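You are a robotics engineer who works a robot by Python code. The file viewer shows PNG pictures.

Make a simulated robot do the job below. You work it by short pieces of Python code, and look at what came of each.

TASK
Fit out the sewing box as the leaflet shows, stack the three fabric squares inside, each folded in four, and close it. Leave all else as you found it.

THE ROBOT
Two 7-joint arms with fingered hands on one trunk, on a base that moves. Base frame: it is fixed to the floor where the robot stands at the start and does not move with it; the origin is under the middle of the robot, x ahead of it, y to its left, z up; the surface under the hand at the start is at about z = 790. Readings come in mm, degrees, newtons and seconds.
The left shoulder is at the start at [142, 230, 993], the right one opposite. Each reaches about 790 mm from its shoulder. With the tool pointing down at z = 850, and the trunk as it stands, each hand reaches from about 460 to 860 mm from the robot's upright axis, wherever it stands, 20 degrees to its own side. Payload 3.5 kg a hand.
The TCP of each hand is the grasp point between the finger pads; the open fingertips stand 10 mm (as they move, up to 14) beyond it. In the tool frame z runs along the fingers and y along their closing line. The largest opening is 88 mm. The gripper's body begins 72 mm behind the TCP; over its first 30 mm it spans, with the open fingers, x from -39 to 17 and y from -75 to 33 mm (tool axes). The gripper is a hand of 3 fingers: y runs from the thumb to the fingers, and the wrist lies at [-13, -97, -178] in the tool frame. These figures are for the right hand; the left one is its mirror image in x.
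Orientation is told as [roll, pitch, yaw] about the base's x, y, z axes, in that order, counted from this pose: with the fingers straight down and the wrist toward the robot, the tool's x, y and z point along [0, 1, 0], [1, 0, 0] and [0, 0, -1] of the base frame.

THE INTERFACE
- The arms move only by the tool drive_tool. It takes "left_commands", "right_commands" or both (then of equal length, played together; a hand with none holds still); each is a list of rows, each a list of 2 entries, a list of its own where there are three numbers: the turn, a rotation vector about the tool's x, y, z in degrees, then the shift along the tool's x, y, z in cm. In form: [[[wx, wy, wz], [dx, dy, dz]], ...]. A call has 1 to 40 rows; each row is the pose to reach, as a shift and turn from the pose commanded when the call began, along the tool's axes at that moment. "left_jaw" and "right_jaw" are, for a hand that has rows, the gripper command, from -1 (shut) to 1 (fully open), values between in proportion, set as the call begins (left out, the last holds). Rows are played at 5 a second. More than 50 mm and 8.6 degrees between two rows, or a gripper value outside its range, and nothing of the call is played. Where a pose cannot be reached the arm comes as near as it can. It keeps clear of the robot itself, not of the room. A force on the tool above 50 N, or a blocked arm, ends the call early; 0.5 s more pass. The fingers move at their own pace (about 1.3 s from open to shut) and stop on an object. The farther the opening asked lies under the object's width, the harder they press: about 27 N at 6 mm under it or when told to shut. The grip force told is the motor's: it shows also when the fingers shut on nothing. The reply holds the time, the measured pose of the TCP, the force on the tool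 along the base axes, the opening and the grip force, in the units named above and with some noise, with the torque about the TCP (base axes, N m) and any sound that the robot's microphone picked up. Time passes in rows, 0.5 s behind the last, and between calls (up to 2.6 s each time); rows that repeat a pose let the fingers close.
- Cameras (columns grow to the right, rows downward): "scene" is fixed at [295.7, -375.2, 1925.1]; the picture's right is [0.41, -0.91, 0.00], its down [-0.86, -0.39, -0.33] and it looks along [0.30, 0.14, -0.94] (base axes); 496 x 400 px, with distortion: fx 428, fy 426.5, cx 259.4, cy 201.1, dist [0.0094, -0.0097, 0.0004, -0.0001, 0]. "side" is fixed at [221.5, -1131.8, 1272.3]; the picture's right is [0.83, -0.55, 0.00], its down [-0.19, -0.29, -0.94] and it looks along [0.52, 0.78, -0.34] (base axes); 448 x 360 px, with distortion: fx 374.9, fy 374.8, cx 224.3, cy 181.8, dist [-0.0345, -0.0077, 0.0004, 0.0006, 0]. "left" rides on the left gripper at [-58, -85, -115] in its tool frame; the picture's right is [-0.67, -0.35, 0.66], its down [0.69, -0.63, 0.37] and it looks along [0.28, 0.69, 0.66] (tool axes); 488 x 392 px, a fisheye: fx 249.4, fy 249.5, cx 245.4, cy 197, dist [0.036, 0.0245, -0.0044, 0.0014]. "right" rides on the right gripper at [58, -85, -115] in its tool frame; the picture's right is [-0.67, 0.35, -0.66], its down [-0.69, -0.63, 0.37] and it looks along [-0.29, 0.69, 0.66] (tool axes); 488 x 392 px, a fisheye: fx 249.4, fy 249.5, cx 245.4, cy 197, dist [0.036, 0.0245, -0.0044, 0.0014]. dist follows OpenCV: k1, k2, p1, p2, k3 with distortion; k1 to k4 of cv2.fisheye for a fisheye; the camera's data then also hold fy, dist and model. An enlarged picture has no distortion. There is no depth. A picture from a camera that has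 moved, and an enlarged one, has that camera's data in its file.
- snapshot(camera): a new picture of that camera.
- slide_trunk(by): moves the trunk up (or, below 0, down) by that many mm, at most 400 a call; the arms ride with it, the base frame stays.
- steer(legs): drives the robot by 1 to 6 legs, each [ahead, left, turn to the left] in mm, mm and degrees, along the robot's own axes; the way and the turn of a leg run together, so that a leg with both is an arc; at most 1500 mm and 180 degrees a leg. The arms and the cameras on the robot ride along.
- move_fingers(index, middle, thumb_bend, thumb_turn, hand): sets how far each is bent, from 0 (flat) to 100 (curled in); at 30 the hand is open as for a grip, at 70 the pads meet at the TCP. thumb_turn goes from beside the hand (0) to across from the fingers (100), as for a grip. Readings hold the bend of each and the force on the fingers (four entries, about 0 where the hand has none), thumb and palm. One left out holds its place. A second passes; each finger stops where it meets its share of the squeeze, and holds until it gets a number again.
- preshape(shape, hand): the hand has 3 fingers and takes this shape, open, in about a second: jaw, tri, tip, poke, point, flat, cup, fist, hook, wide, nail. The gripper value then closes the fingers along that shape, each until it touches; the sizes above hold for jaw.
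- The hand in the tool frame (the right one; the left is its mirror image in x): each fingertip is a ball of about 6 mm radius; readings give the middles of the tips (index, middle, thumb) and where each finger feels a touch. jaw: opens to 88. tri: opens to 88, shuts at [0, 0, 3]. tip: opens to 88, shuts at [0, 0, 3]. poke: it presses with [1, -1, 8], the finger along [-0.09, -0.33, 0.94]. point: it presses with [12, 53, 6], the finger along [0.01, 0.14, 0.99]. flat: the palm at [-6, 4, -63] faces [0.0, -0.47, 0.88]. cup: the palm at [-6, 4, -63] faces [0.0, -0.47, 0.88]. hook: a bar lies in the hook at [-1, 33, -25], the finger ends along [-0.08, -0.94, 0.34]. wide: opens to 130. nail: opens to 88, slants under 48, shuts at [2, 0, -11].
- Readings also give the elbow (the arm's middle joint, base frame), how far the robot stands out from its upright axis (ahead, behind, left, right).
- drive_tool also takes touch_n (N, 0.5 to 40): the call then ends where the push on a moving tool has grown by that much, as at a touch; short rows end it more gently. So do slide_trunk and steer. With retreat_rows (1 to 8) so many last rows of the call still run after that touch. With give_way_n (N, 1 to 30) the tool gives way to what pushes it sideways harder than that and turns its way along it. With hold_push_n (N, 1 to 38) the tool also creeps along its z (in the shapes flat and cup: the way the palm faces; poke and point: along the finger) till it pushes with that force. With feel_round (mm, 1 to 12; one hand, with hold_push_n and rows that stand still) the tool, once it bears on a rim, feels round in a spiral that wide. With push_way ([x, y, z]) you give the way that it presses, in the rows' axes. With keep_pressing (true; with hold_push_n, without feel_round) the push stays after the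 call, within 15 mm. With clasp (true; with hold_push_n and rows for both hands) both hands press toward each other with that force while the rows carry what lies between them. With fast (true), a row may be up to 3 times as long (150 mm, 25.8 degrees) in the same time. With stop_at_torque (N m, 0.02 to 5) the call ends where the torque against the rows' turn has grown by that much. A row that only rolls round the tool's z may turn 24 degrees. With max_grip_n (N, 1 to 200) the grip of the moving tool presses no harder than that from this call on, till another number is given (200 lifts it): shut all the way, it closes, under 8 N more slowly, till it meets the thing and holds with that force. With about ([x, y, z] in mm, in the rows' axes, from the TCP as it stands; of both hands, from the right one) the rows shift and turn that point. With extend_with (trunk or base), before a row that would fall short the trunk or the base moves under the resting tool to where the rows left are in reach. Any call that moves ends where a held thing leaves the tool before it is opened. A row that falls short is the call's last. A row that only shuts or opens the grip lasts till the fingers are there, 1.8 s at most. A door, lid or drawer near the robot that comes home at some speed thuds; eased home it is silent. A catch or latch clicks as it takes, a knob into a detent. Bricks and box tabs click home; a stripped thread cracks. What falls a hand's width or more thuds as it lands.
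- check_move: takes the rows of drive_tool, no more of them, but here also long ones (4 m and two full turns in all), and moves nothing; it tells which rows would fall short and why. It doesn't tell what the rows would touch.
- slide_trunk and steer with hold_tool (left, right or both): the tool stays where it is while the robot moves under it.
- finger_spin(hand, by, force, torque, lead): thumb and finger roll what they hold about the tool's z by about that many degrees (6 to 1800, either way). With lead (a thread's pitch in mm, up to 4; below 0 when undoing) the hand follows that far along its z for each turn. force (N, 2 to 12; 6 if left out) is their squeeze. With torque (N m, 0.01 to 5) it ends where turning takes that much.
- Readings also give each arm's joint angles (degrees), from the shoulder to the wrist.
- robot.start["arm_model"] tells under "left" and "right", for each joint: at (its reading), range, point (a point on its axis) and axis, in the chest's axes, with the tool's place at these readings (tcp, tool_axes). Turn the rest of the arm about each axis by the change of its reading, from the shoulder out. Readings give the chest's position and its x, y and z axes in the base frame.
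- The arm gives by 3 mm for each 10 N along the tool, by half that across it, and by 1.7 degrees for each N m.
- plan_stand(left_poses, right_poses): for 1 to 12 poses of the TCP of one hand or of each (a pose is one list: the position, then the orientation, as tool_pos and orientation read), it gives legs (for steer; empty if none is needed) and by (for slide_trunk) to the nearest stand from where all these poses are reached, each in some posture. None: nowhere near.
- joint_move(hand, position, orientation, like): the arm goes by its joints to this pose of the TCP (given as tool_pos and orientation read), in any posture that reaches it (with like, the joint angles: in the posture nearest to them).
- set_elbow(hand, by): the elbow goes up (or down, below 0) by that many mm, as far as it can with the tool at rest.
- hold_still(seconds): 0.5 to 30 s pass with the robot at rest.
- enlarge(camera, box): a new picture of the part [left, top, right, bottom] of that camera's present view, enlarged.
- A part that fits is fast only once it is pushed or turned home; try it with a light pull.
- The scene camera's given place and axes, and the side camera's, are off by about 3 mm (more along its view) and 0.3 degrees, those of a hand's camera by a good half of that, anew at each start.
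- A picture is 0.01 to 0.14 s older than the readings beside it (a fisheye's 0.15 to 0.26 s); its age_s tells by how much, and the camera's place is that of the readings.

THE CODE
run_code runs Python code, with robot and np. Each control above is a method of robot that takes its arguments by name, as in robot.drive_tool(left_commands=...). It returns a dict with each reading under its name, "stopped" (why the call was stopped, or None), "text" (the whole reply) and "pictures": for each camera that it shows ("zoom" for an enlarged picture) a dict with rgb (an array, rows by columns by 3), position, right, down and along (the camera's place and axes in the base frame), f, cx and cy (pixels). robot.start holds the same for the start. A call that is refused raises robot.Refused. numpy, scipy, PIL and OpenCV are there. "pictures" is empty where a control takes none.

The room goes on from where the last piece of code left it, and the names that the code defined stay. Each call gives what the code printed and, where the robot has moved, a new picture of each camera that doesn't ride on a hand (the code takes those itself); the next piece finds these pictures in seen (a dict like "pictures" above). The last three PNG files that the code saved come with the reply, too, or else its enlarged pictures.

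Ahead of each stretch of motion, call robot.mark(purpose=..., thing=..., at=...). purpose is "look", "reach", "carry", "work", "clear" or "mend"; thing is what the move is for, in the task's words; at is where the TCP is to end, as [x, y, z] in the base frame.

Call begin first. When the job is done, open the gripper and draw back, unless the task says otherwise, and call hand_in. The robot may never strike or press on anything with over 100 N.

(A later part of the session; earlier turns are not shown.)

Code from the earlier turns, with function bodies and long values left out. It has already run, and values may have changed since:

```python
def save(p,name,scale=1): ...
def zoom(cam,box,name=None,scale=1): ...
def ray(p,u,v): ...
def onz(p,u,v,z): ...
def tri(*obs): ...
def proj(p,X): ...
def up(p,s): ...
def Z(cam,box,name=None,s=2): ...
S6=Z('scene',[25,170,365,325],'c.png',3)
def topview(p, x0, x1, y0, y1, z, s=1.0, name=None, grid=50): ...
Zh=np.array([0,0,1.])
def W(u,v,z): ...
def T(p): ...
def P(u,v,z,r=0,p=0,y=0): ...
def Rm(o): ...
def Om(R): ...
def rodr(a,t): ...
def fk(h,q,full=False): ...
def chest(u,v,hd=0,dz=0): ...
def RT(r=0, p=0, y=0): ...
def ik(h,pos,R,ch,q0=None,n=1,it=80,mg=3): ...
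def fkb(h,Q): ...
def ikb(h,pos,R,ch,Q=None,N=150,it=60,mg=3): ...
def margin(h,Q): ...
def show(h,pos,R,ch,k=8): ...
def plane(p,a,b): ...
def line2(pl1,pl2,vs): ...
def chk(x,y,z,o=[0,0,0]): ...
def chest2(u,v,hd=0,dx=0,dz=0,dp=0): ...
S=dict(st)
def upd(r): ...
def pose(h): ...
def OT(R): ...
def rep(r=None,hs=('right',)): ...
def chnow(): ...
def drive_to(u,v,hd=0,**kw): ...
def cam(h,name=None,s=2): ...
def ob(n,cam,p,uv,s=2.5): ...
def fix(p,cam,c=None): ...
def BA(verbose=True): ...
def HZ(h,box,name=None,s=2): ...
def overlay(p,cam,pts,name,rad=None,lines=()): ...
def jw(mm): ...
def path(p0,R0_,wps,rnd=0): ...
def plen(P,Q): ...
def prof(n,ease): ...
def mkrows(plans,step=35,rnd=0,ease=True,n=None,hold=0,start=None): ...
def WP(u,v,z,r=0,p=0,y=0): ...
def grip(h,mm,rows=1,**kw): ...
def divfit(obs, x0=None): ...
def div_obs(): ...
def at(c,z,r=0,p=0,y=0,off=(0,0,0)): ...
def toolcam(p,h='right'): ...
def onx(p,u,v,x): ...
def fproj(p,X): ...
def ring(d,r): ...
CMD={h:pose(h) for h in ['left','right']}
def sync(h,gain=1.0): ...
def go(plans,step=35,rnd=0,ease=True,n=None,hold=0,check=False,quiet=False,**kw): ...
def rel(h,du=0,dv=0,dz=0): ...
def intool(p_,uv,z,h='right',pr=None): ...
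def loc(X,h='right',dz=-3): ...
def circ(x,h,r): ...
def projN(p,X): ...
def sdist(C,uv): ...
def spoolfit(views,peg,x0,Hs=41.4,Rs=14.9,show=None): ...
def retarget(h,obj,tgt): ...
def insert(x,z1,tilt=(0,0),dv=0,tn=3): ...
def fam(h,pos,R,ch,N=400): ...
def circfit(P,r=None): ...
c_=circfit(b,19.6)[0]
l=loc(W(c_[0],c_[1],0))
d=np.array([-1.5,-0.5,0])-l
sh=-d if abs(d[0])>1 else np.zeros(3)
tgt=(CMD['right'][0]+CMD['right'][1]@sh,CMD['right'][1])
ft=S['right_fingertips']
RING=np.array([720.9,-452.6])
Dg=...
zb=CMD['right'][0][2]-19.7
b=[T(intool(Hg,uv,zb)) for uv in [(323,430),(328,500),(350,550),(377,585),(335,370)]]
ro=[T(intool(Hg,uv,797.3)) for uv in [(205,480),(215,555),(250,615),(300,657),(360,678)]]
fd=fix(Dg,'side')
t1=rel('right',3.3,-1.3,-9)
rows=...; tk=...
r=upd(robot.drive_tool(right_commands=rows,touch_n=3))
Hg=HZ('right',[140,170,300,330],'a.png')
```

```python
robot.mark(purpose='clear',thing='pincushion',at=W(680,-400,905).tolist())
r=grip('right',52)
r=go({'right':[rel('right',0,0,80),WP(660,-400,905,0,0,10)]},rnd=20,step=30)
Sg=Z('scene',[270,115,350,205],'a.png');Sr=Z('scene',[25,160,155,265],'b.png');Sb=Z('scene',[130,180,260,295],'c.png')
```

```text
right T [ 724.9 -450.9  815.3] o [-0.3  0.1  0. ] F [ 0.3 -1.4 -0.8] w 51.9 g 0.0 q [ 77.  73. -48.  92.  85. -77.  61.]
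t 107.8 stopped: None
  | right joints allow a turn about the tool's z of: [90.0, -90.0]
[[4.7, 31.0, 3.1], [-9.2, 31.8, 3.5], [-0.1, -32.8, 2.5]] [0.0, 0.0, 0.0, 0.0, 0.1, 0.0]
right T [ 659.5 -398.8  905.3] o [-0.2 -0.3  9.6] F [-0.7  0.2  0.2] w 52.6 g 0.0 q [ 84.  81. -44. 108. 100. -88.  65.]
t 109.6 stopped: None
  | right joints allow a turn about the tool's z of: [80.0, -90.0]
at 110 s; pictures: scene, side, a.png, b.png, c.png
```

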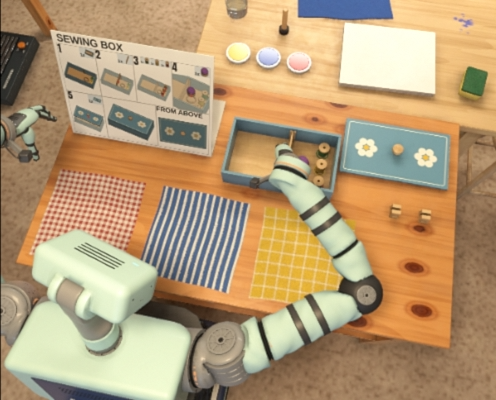

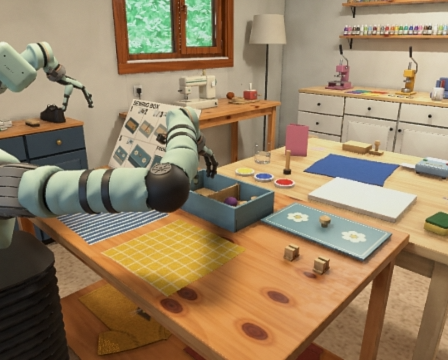

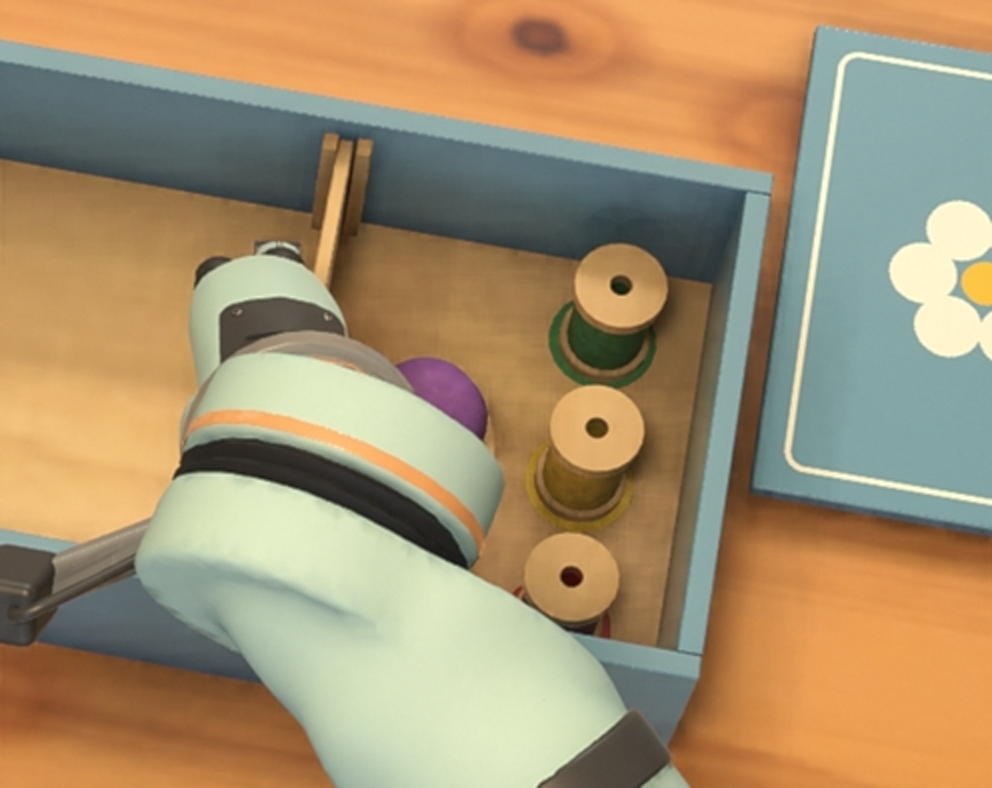

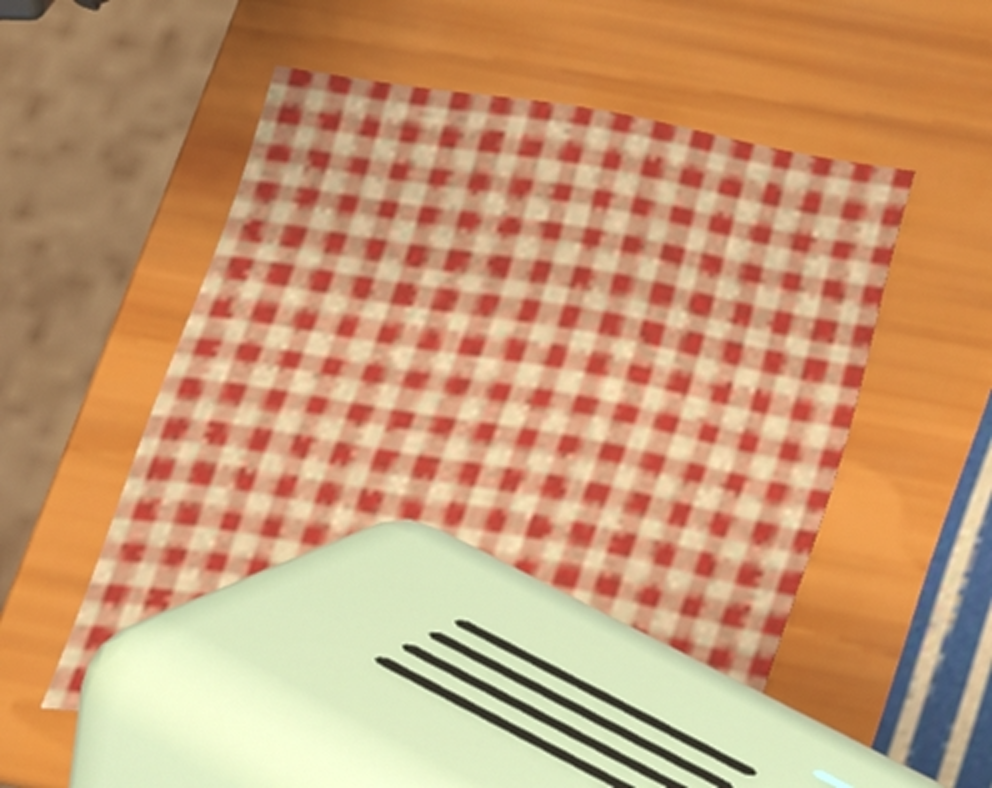

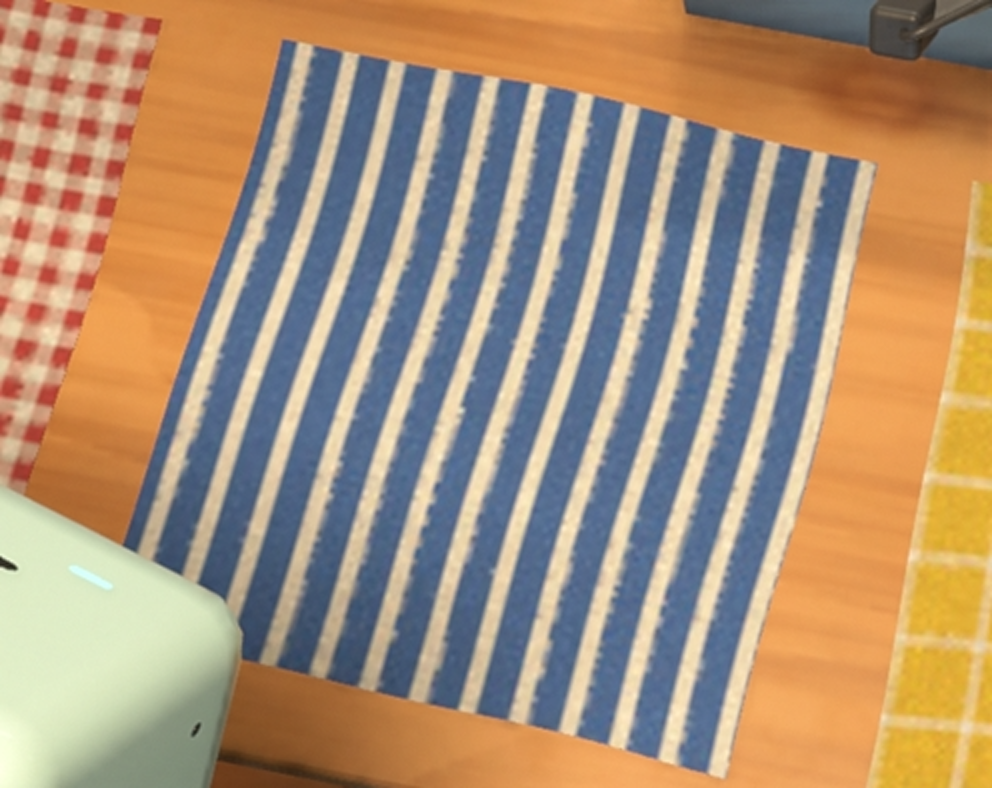

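```python
f6=fix(S6,'scene');fr=fix(Sr,'scene');fb=fix(Sb,'scene');ZT=791
def t2(p,uv,z=ZT): return T(onz(p,*uv,z))[:2]
CL={'red':dict(NL=t2(fr,(41,708)),NR=t2(f6,(418,689)),FL=t2(fr,(276,66)),FR=t2(fr,(915,171))),
    'blue':dict(NL=t2(f6,(485,701)),NR=t2(fb,(726,779)),FL=t2(fb,(283,40)),FR=t2(fb,(877,163))),
    'yellow':dict(NL=t2(f6,(978,811)),NR=t2(f6,(1404,882)),FL=t2(f6,(1050,411)),FR=t2(f6,(1447,473)))}
print(CL)
def chest3(u,v,tr,hd=0):
    # tr: trunk height from the start's
    dx=np.polyval(np.polyfit([-75,0,13],[47,0,-6.2],1),tr);dz=tr*1.29;dp=-tr*0.122
    return chest2(u,v,hd,dx,dz,dp)
def best(h,pos,R,ch):
    en,Q,el=ikb(h,pos,R,ch,N=60,it=50);ok=(en<1)&(Q[:,5]<0)&(Q[:,2]<20)&(Q[:,0]>10)&(Q[:,4]>0)&(el[:,2]>900)
    if not ok.any(): return -1
    return int(margin(h,Q[ok]).max())
for (u0,v0,tr) in [(-50,-55,70),(-80,-55,50),(-80,-55,13),(-110,-55,13),(-60,-55,100)]:
    c=chest3(u0,v0,tr)
    print((u0,v0,tr),[best(h,W(u,v,z),RT(0,p,y),c) for h,u,v,z,p,y in [('left',347,205,800,0,-20),('right',350,-15,800,0,20),('left',347,-90,800,0,-20),('right',340,-312,800,0,20),('left',465,205,900,0,-20),('right',580,-15,800,0,20),('left',580,-90,800,0,-20),('right',722,-275,810,-10,0),('right',722,-390,940,-10,0),('right',722,-390,1060,-20,0)]])
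```

```text
{'red': {'NL': array([331.7, 225.4]), 'NR': array([337.8, -28.4]), 'FL': array([587.7, 227.9]), 'FR': array([591.6, -26.6])}, 'blue': {'NL': array([338.4, -70.4]), 'NR': array([ 329.7, -324.2]), 'FL': array([592. , -78.6]), 'FR': array([ 585. , -332.5])}, 'yellow': {'NL': array([ 330.1, -376.7]), 'NR': array([ 336.7, -630.2]), 'FL': array([ 584.9, -372.7]), 'FR': array([ 591. , -626.5])}}
(-50, -55, 70) [-1, 20, 18, -1, 23, 49, 50, 50, 49, 56]
(-80, -55, 50) [3, 21, 19, -1, 27, 49, 50, 42, 36, 43]
(-80, -55, 13) [-1, 15, 14, -1, 24, 53, 54, 58, 47, 47]
(-110, -55, 13) [3, 20, 18, -1, 30, 50, 51, 41, 22, 24]
(-60, -55, 100) [11, 28, 26, 10, 30, 42, 43, 9, 27, 44]
at 110 s; pictures: none, as the robot has not moved
```

```python
for (u0,v0,tr) in [(-70,-55,100),(-80,-55,90),(-90,-55,70),(-100,-55,70),(-70,-55,120)]:
    c=chest3(u0,v0,tr)
    print((u0,v0,tr),[best(h,W(u,v,z),RT(0,p,y),c) for h,u,v,z,p,y in [('left',347,210,800,0,-35),('left',370,210,840,0,-35),('right',350,-15,800,0,35),('left',350,-85,800,0,-35),('right',343,-310,800,0,35),('right',368,-310,840,0,35),('right',580,-15,800,0,35),('left',580,-90,800,0,-35),('right',722,-275,810,-15,0),('right',722,-390,940,-15,0),('right',722,-390,1060,-15,0)]])
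```

```text
(-70, -55, 100) [18, 19, 29, 28, 16, 18, 42, 43, 10, 30, 23]
(-80, -55, 90) [17, 19, 28, 27, 15, 17, 43, 44, 11, 27, 9]
(-90, -55, 70) [14, 17, 26, 24, 13, 16, 46, 47, 29, 30, -1]
(-100, -55, 70) [16, 19, 28, 26, 15, 18, 44, 45, 9, 11, -1]
(-70, -55, 120) [22, 24, 34, 33, 21, 22, 35, 36, -1, -1, -1]
at 110 s; pictures: none, as the robot has not moved
```

```python
robot.mark(purpose='reach',thing='red fabric square',at=W(355,-10,800).tolist())
r=drive_to(-68,-55);r=upd(robot.slide_trunk(by=82));sync('left');sync('right');rep(r,('left','right'));print(S['chest position'],S['chest axes'],S['trunk travel left (down, up)'])
def corner_pts(c,du=18,dv=16):
    eu=(c['FL']-c['NL']+c['FR']-c['NR']);eu/=np.linalg.norm(eu);ev=np.array([-eu[1],eu[0]])
    return dict(left=(c['NL']+eu*du-ev*dv,c['FL']-eu*du-ev*dv),right=(c['NR']+eu*du+ev*dv,c['FR']-eu*du+ev*dv))
cp=corner_pts(CL['red']);print(cp)
YW={'left':-30,'right':30}
plan={h:[WP(cp[h][0][0]+15,cp[h][0][1],880,0,0,YW[h]),WP(*cp[h][0],815,0,0,YW[h])] for h in YW}
go(plan,rnd=25,check=True);
```

```text
base [-69.2 -55.6   0. ] 13.1
left T [ 442.8  205.7 1145.1] o [ 0.  -0.2  0.1] F [-0.8 -0.8  0.2] w 87.7 g 0.2 q [ 107.   87.  -56.  110.  123. -108.   85.]
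right T [ 544.3 -322.8  983.6] o [ 0.1 -0.1 10.1] F [-1.   0.6  0.1] w 52.6 g 0.0 q [ 78.  72. -48.  98.  96. -84.  59.]
t 113.1 stopped: None
[-15.5, -62.4, 1089.9] [[0.9517, 0.2191, -0.2152], [-0.2243, 0.9745, 0.0], [0.2097, 0.0483, 0.9766]] [-172.0, 283.0]
{'left': (array([349.9, 209.5]), array([569.9, 211.8])), 'right': (array([355.7, -12.2]), array([573.5, -10.8]))}
14 rows: every row is in reach
at 113 s; pictures: scene, side
```

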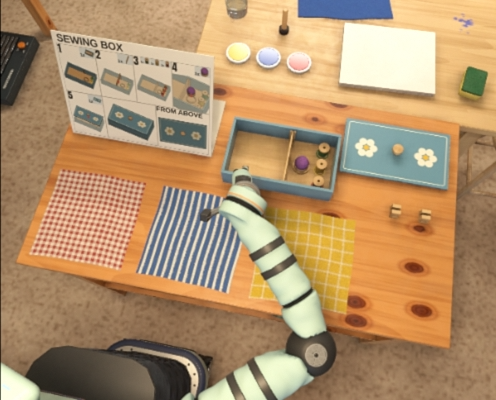

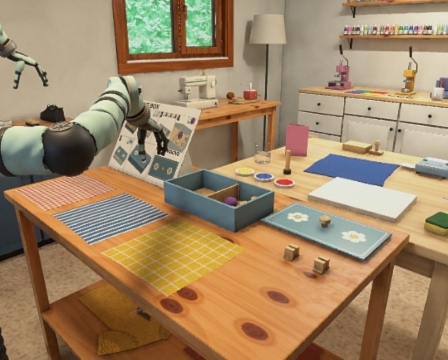

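```python
r=go(plan,rnd=25,hold=1,left_jaw=jw(27),right_jaw=jw(27),max_grip_n=200)
print(S['left_fingertips'],S['right_fingertips'])
Hr=HZ('right',[110,150,330,370],'a.png');Hl=HZ('left',[160,150,380,370],'b.png');Z('side',[0,130,140,230],'c.png');
```

```text
left T [345.6 210.4 817.7] o [ -0.1   0.1 -29.9] F [0.1 0.3 0.3] w 27.4 g 0.1 q [ 51.  97. -63. 136.  59. -42.  57.]
right T [352.8 -12.9 816.5] o [-0.4  0.2 30. ] F [-0.6  0.6  0. ] w 25.8 g 0.0 q [ 78.  32. -74. 120.  64. -98. 104.]
t 117.0 stopped: None
  | left joints allow a turn about the tool's z of: [10.0, -70.0]
  | right joints allow a turn about the tool's z of: [40.0, -300.0]
[[-5.3, 19.0, 2.8], [9.3, 19.5, 3.9], [-0.3, -19.8, 2.5]] [[4.7, 19.9, 3.0], [-9.7, 19.4, 2.2], [-0.3, -20.2, 2.5]]
at 117 s; pictures: scene, side, a.png, b.png, c.png
```

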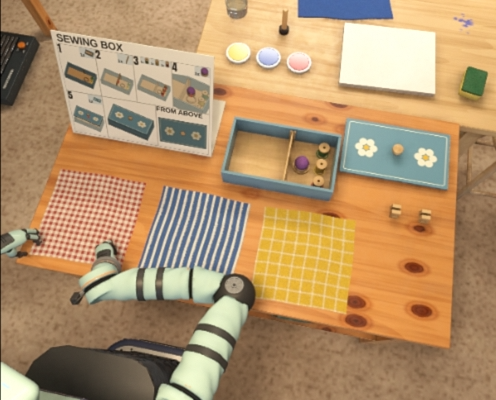

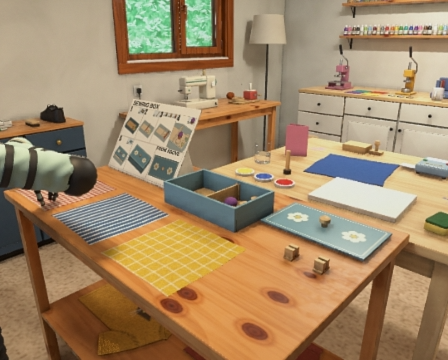

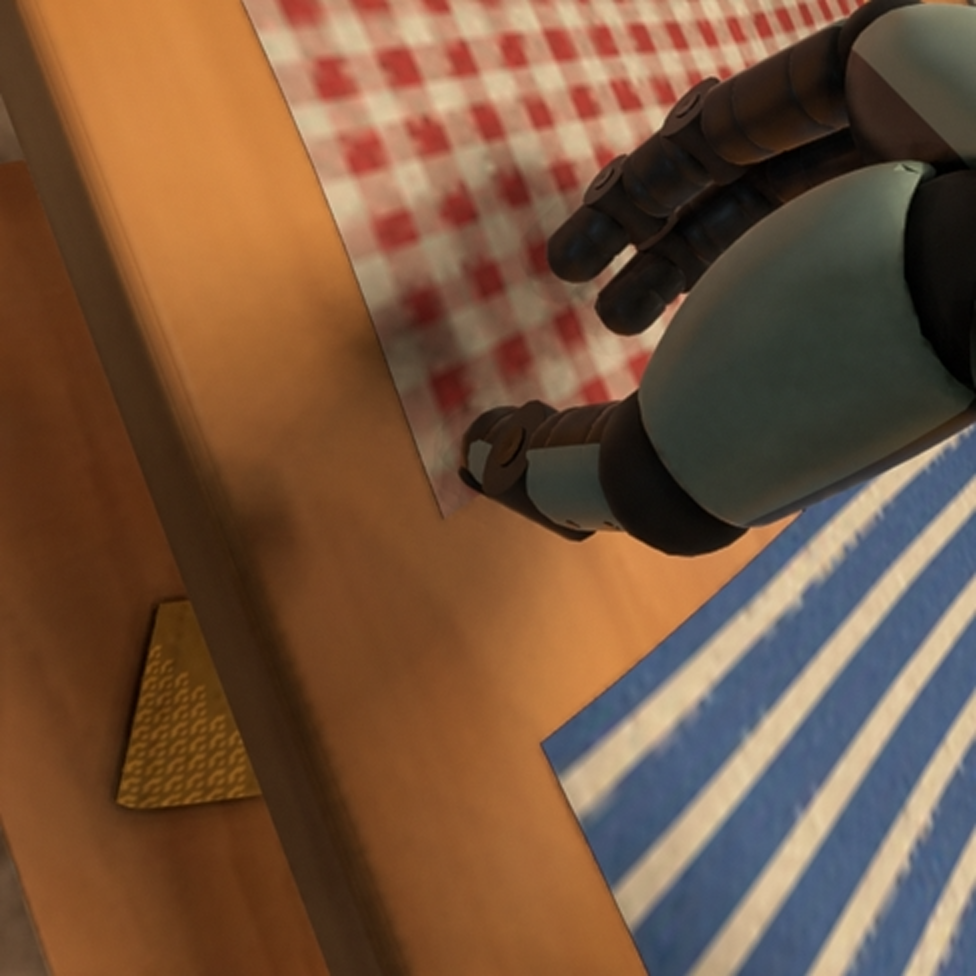

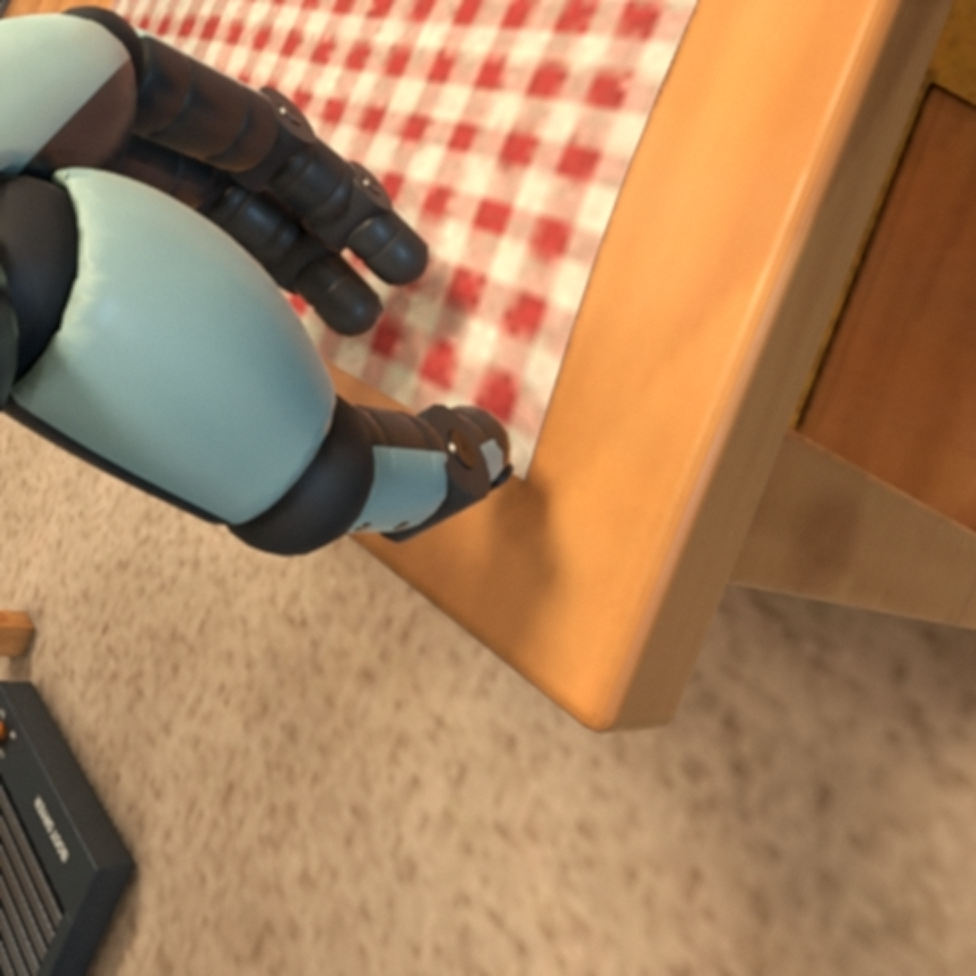

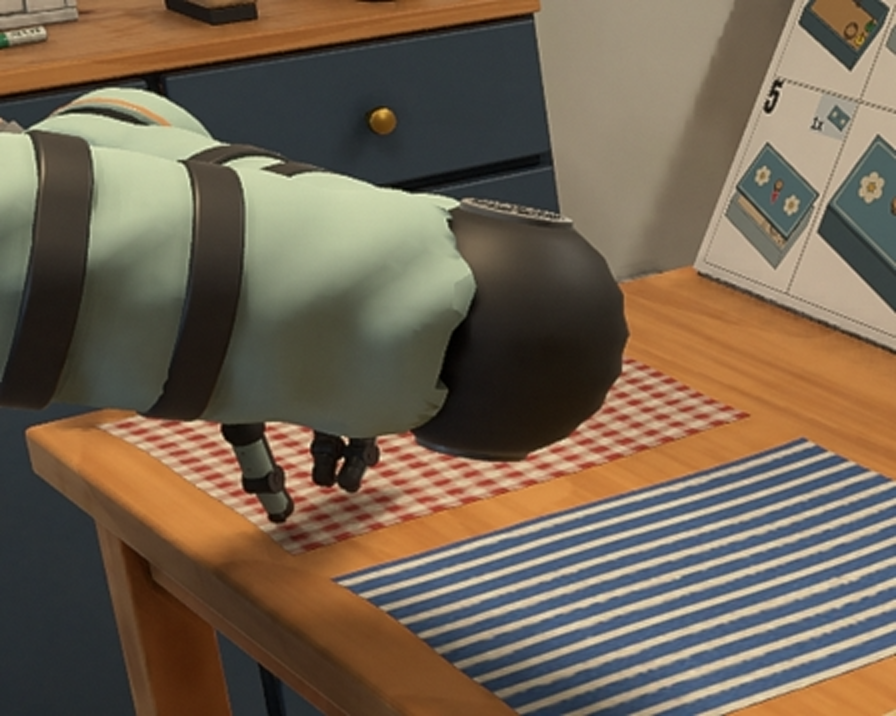

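```python
sync('left',.7);sync('right',.7)
cR=T(onz(fix(Hr,'right'),442,519,791));cL=T(onz(fix(Hl,'left'),524,480,791));print(cR,cL)
tg={'left':cL[:2]+[18.5,-16],'right':cR[:2]+[18.5,16]}
r=go({h:[WP(*tg[h],808,0,0,YW[h]),WP(*tg[h],801.5,0,0,YW[h])] for h in YW},n=4,ease=False,touch_n=2.5)
print(S['left_finger forces'],S['right_finger forces'])
Hr=HZ('right',[110,150,330,370],'a.png');Hl=HZ('left',[160,150,380,370],'b.png')
```

```text
[335.8 -32.1 791. ] [333.5 221.9 791. ]
left T [354.3 204.  799.6] o [ -0.1   0.1 -29.9] F [ 0.2 -0.3  0.1] w 27.4 g 0.0 q [ 50.  93. -63. 134.  56. -43.  58.]
right T [354.4 -15.6 801.1] o [ 0.2  0.1 29.9] F [ 0.5 -0.6 -0.2] w 25.8 g 0.0 q [ 76.  32. -75. 119.  61. -96. 102.]
t 118.2 stopped: None
  | left joints allow a turn about the tool's z of: [10.0, -70.0]
  | right joints allow a turn about the tool's z of: [40.0, -300.0]
[0.1, 0.0, 0.0, 0.0, 0.1, 0.0] [0.0, 0.0, 0.0, 0.0, 0.1, 0.1]
at 118 s; pictures: scene, side, a.png, b.png
```

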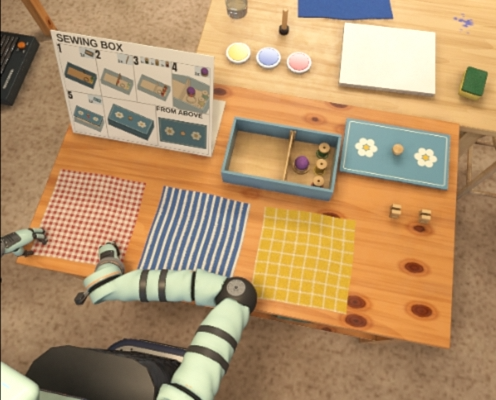

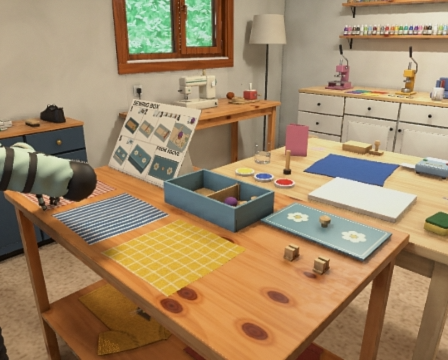

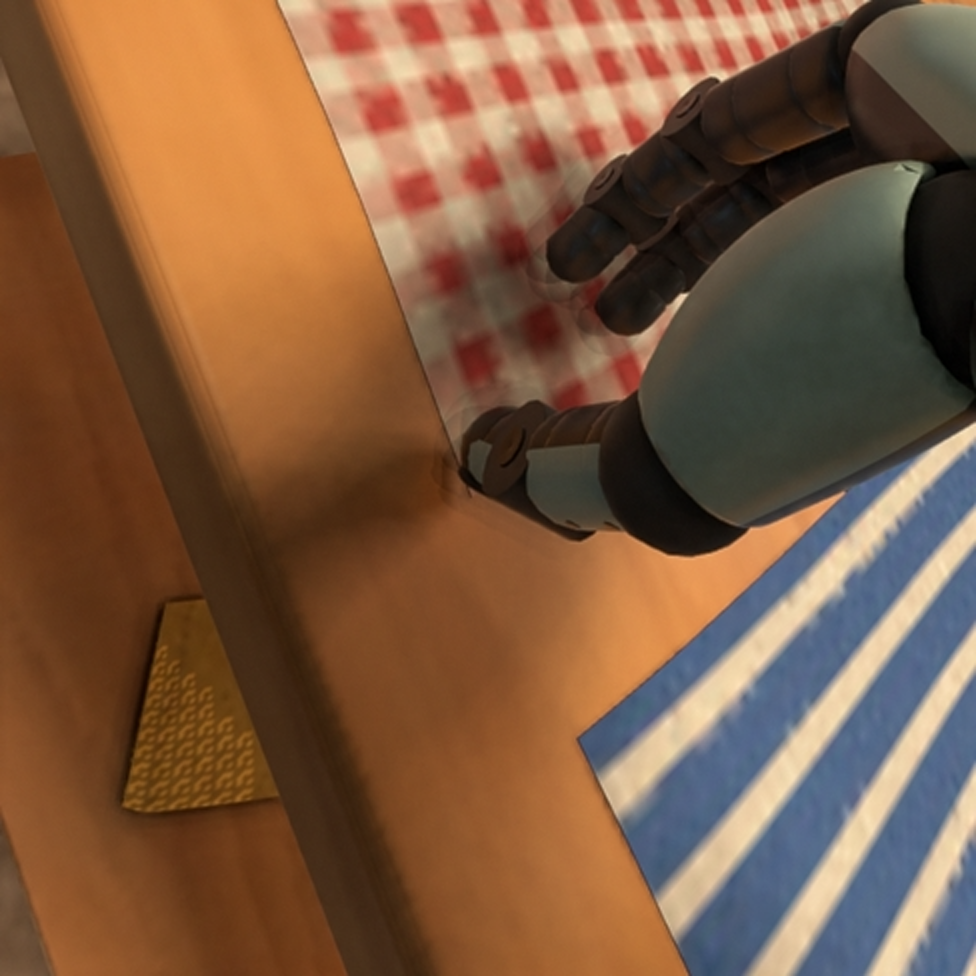

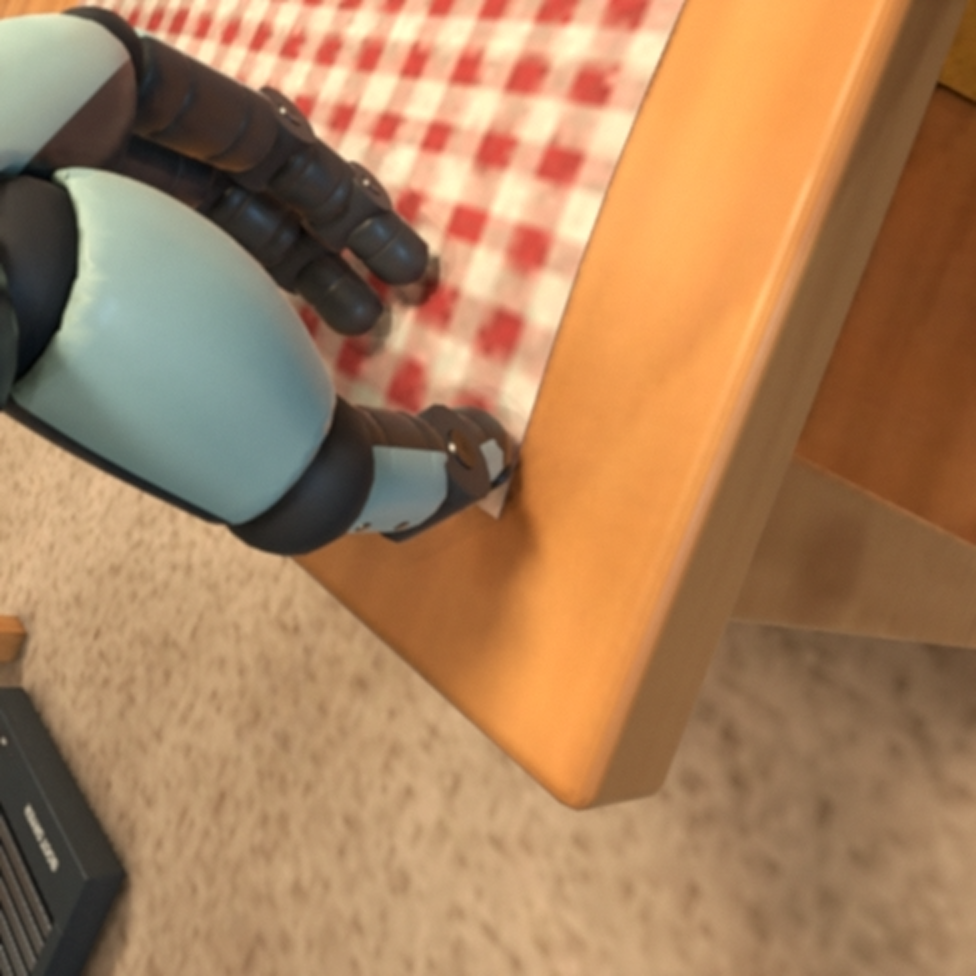

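```python
Z0=[[0,0,0],[0,0,0]]
def press(hs,n=3,rows=4,**kw):
    a={h+'_commands':[Z0]*rows for h in hs}
    r=upd(robot.drive_tool(**a,hold_push_n=n,**kw));rep(r,hs)
    for h in hs: sync(h);print(h,S[h+'_fingertips'],S[h+'_finger forces'])
    return r
r=press(['left','right'],3,4)
r=press(['left','right'],3,5,left_jaw=-1,right_jaw=-1)
Hr=HZ('right',[110,150,330,370],'a.png');Hl=HZ('left',[160,150,380,370],'b.png');Z('side',[0,170,100,230],'c.png');
```

```text
left T [354.5 203.9 799.1] o [  0.    0.  -29.9] F [ 0.7 -0.6  3.6] w 28.4 g 0.2 q [ 50.  93. -63. 134.  56. -43.  58.]
right T [352.7 -15.7 800.2] o [ 0.2  0.1 29.9] F [-0.1 -0.4  3.9] w 25.9 g 0.0 q [ 75.  32. -75. 119.  61. -95. 102.]
t 119.2 stopped: None
  | left joints allow a turn about the tool's z of: [10.0, -70.0]
  | right joints allow a turn about the tool's z of: [40.0, -300.0]
left [[-5.3, 19.0, 2.8], [9.3, 19.5, 3.9], [0.0, -21.3, 0.9]] [0.0, 0.1, 0.0, 0.1, 0.0, 0.0]
right [[4.7, 19.9, 3.0], [-9.7, 19.4, 2.2], [-0.3, -20.2, 2.5]] [0.0, 0.1, 0.0, 0.0, 1.1, 0.0]
left T [354.2 203.6 799.9] o [ -0.3  -0.1 -29.9] F [ 0.9 -1.9  2.7] w 0.0 g 0.1 q [ 50.  93. -63. 134.  56. -43.  58.]
right T [355.  -15.2 800.3] o [ 0.2  0.  29.9] F [1.2 3.1 6.4] w 0.1 g 0.1 q [ 75.  32. -75. 119.  61. -95. 102.]
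t 120.7 stopped: None
  | left joints allow a turn about the tool's z of: [10.0, -70.0]
  | right joints allow a turn about the tool's z of: [40.0, -300.0]
left [[-6.2, 6.1, 4.4], [8.3, 1.7, 3.3], [0.3, -8.5, 2.1]] [0.1, 0.0, 0.1, 0.0, 0.1, 0.0]
right [[6.0, 6.6, 4.1], [-8.5, 2.8, 3.5], [0.3, -7.8, 2.5]] [0.0, 0.0, 0.0, 0.1, 0.1, 0.0]
at 122 s; pictures: scene, side, a.png, b.png, c.png
```

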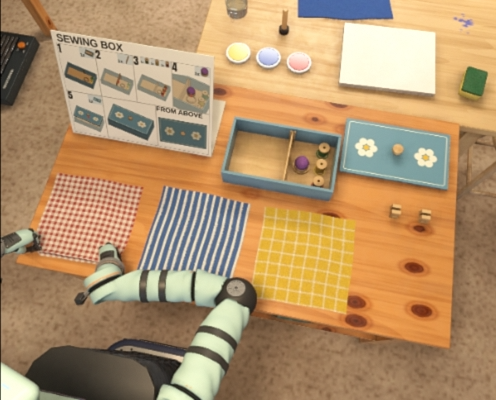

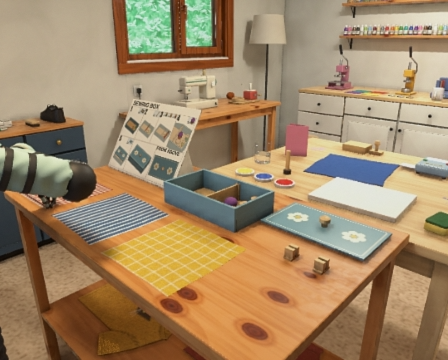

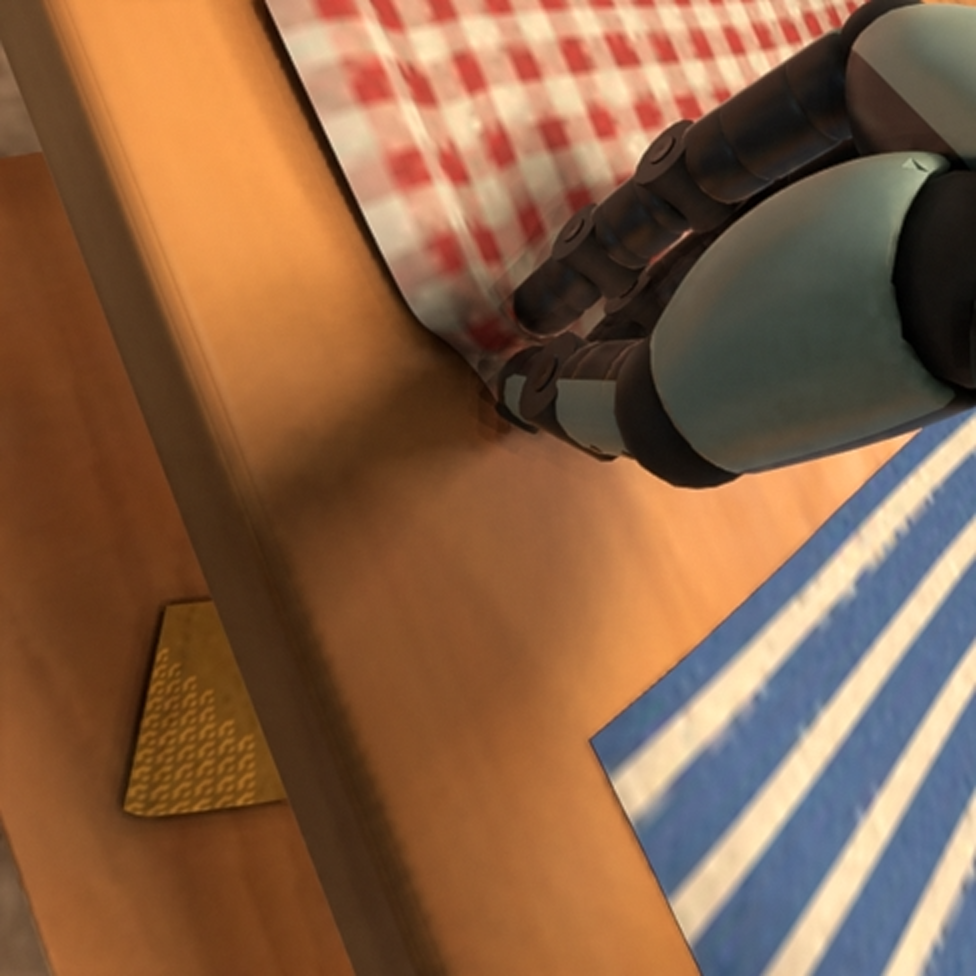

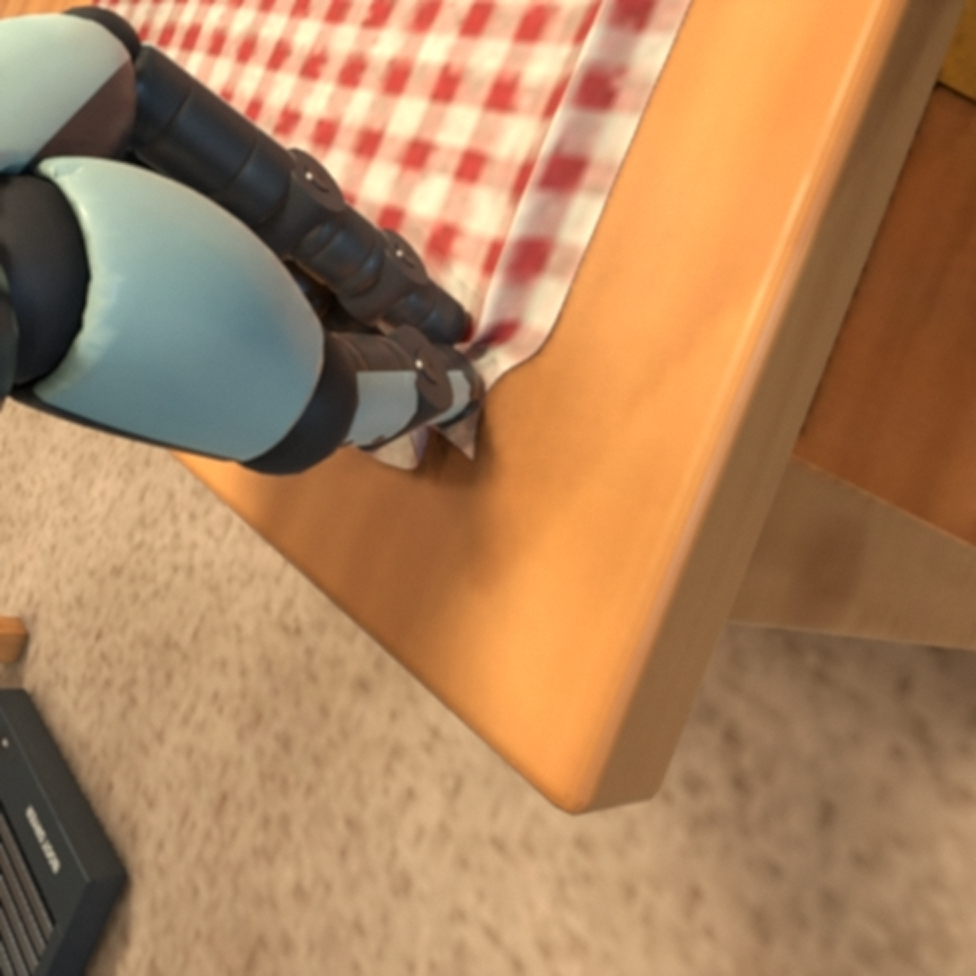

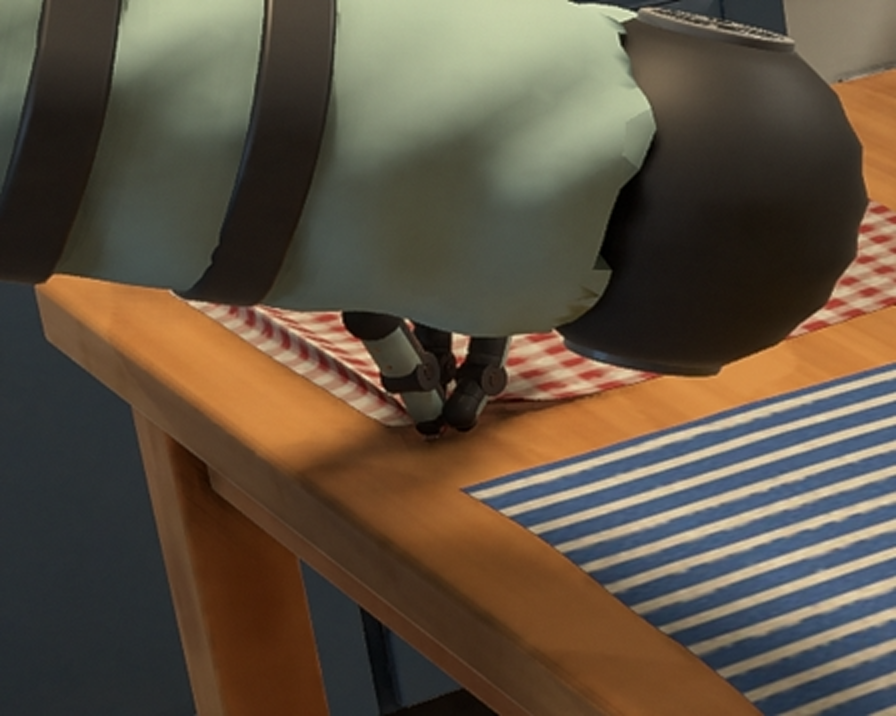

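```python
robot.mark(purpose='work',thing='red fabric square',at=W(565,-12,803).tolist())
r=go({h:[rel(h,3,0,14),rel(h,14,0,36)] for h in YW},n=5,ease=False)
print(S['left_fingertips'],S['right_fingertips'])
Hr=HZ('right',[110,150,330,370],'a.png');Hl=HZ('left',[160,150,380,370],'b.png');Sr=Z('scene',[15,160,155,280],'c.png')
```

```text
left T [367.3 204.  835.6] o [ -0.1  -0.2 -30.2] F [ 0.8 -4.4 -0.4] w 0.0 g 26.7 q [ 56.  95. -62. 134.  67. -44.  53.]
right T [368.5 -16.3 834.9] o [ 0.3  0.1 29.9] F [-1.   4.2 -0.6] w 0.1 g 27.0 q [ 79.  34. -72. 119.  68. -96. 101.]
t 123.6 stopped: None
  | left joints allow a turn about the tool's z of: [10.0, -70.0]
  | right joints allow a turn about the tool's z of: [50.0, -170.0]
[[-4.6, 0.6, 3.0], [8.9, -0.8, 3.9], [-0.3, -4.7, 1.8]] [[5.6, 1.2, 2.7], [-8.7, -2.0, 2.5], [0.0, -2.5, 2.3]]
at 125 s; pictures: scene, side, a.png, b.png, c.png
```

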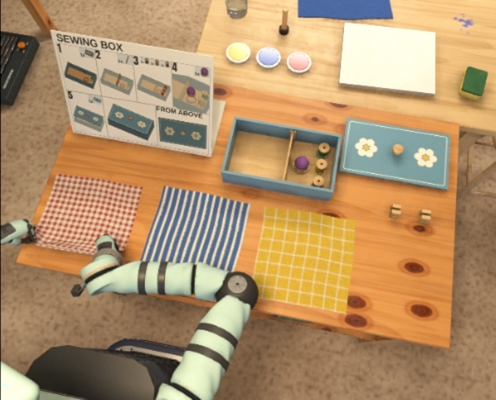

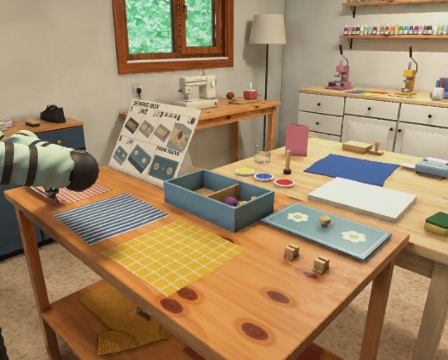

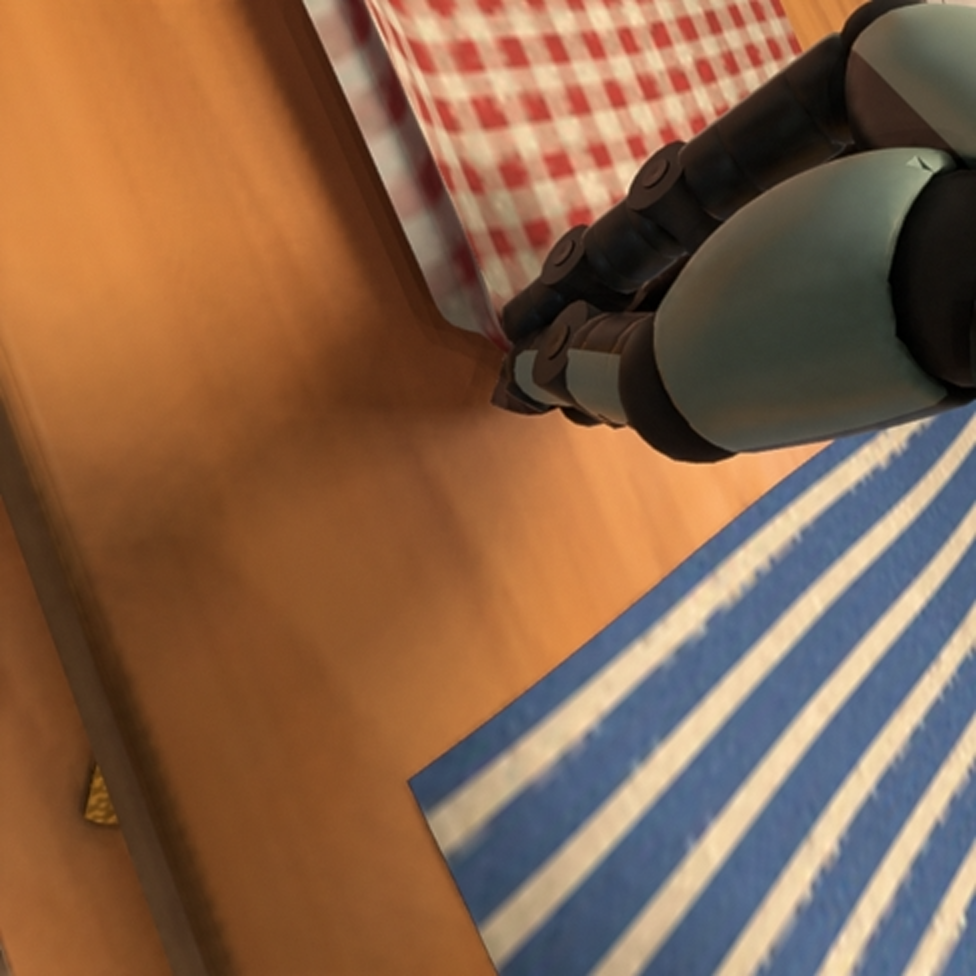

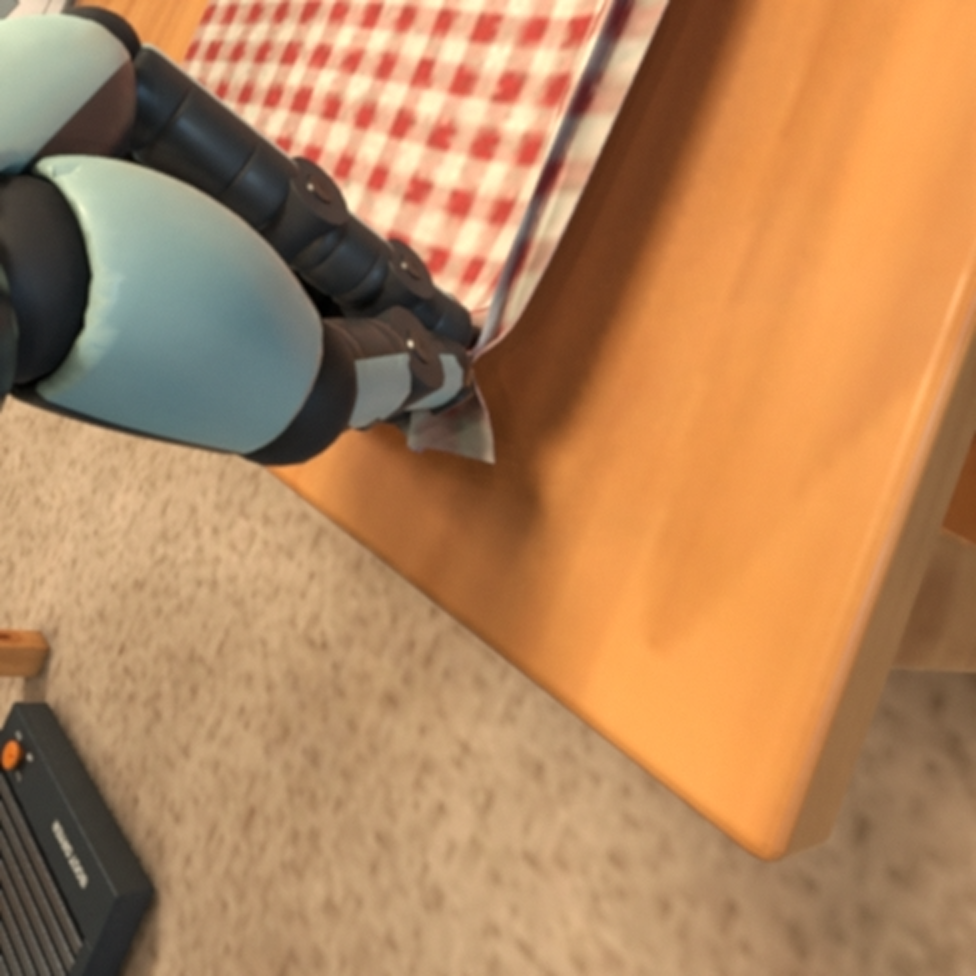

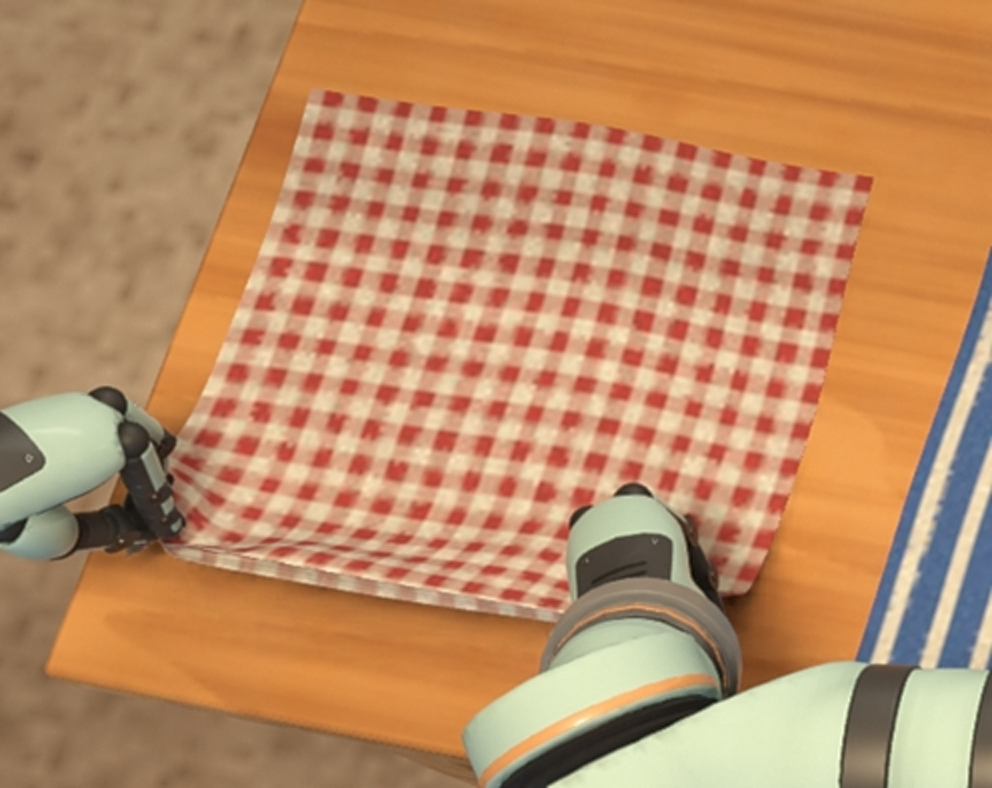

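```python
fr=fix(Sr,'scene');FL=t2(fr,(310,90));FR=t2(fr,(873,177));print(FL,FR)
def arc(p0,p1,z0,z1,zt,k=7):
    out=[]
    for a in np.linspace(0,1,k+1)[1:]:
        s=(1-np.cos(np.pi*a))/2*.6+a*.4
        out.append((p0+(p1-p0)*s,z0+(z1-z0)*s+(zt-(z0+z1)/2)*np.sin(np.pi*a),s))
    return out
end={'left':FL+[-22,-24],'right':FR+[-22,22]};print(end)
plan={}
for h in YW:
    p0=T(CMD[h][0])[:2];sg=1 if h=='left' else -1;wp=[]
    for u,z,pt in [(398,866,2),(450,884,8),(500,866,14),(535,836,18),(None,812,20)]:
        f=min(1,((u or 999)-p0[0])/60)
        wp.append(WP(u or end[h][0],p0[1]+(end[h][1]-p0[1])*f,z,0,pt,YW[h]))
    plan[h]=wp
t=go(plan,rnd=15,step=18,check=True)
if t.startswith('every'):
    r=go(plan,rnd=15,step=18,hold=1)
    Hr=HZ('right',[60,100,330,370],'a.png');Hl=HZ('left',[160,100,430,370],'b.png');Sr=Z('scene',[15,150,155,270],'c.png')
```

```text
[570.9 234. ] [577.5 -20.7]
{'left': array([548.9, 210. ]), 'right': array([555.5,   1.3])}
15 rows: every row is in reach
left T [549.1 208.2 811.3] o [  0.1  19.8 -30.2] F [-0.9  0.3  0.1] w 0.0 g 26.9 q [ 78.  58. -67.  74. 106. -76.  24.]
right T [555.9   1.9 811.5] o [-0.1 20.1 30.1] F [-0.1 -0.2  0.6] w 0.1 g 27.2 q [ 92.   7. -62.  37.  91. -84.  41.]
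t 130.0 stopped: None
  | left joints allow a turn about the tool's z of: [50.0, -120.0]
  | right joints allow a turn about the tool's z of: [30.0, -20.0]
at 130 s; pictures: scene, side, a.png, b.png, c.png
```

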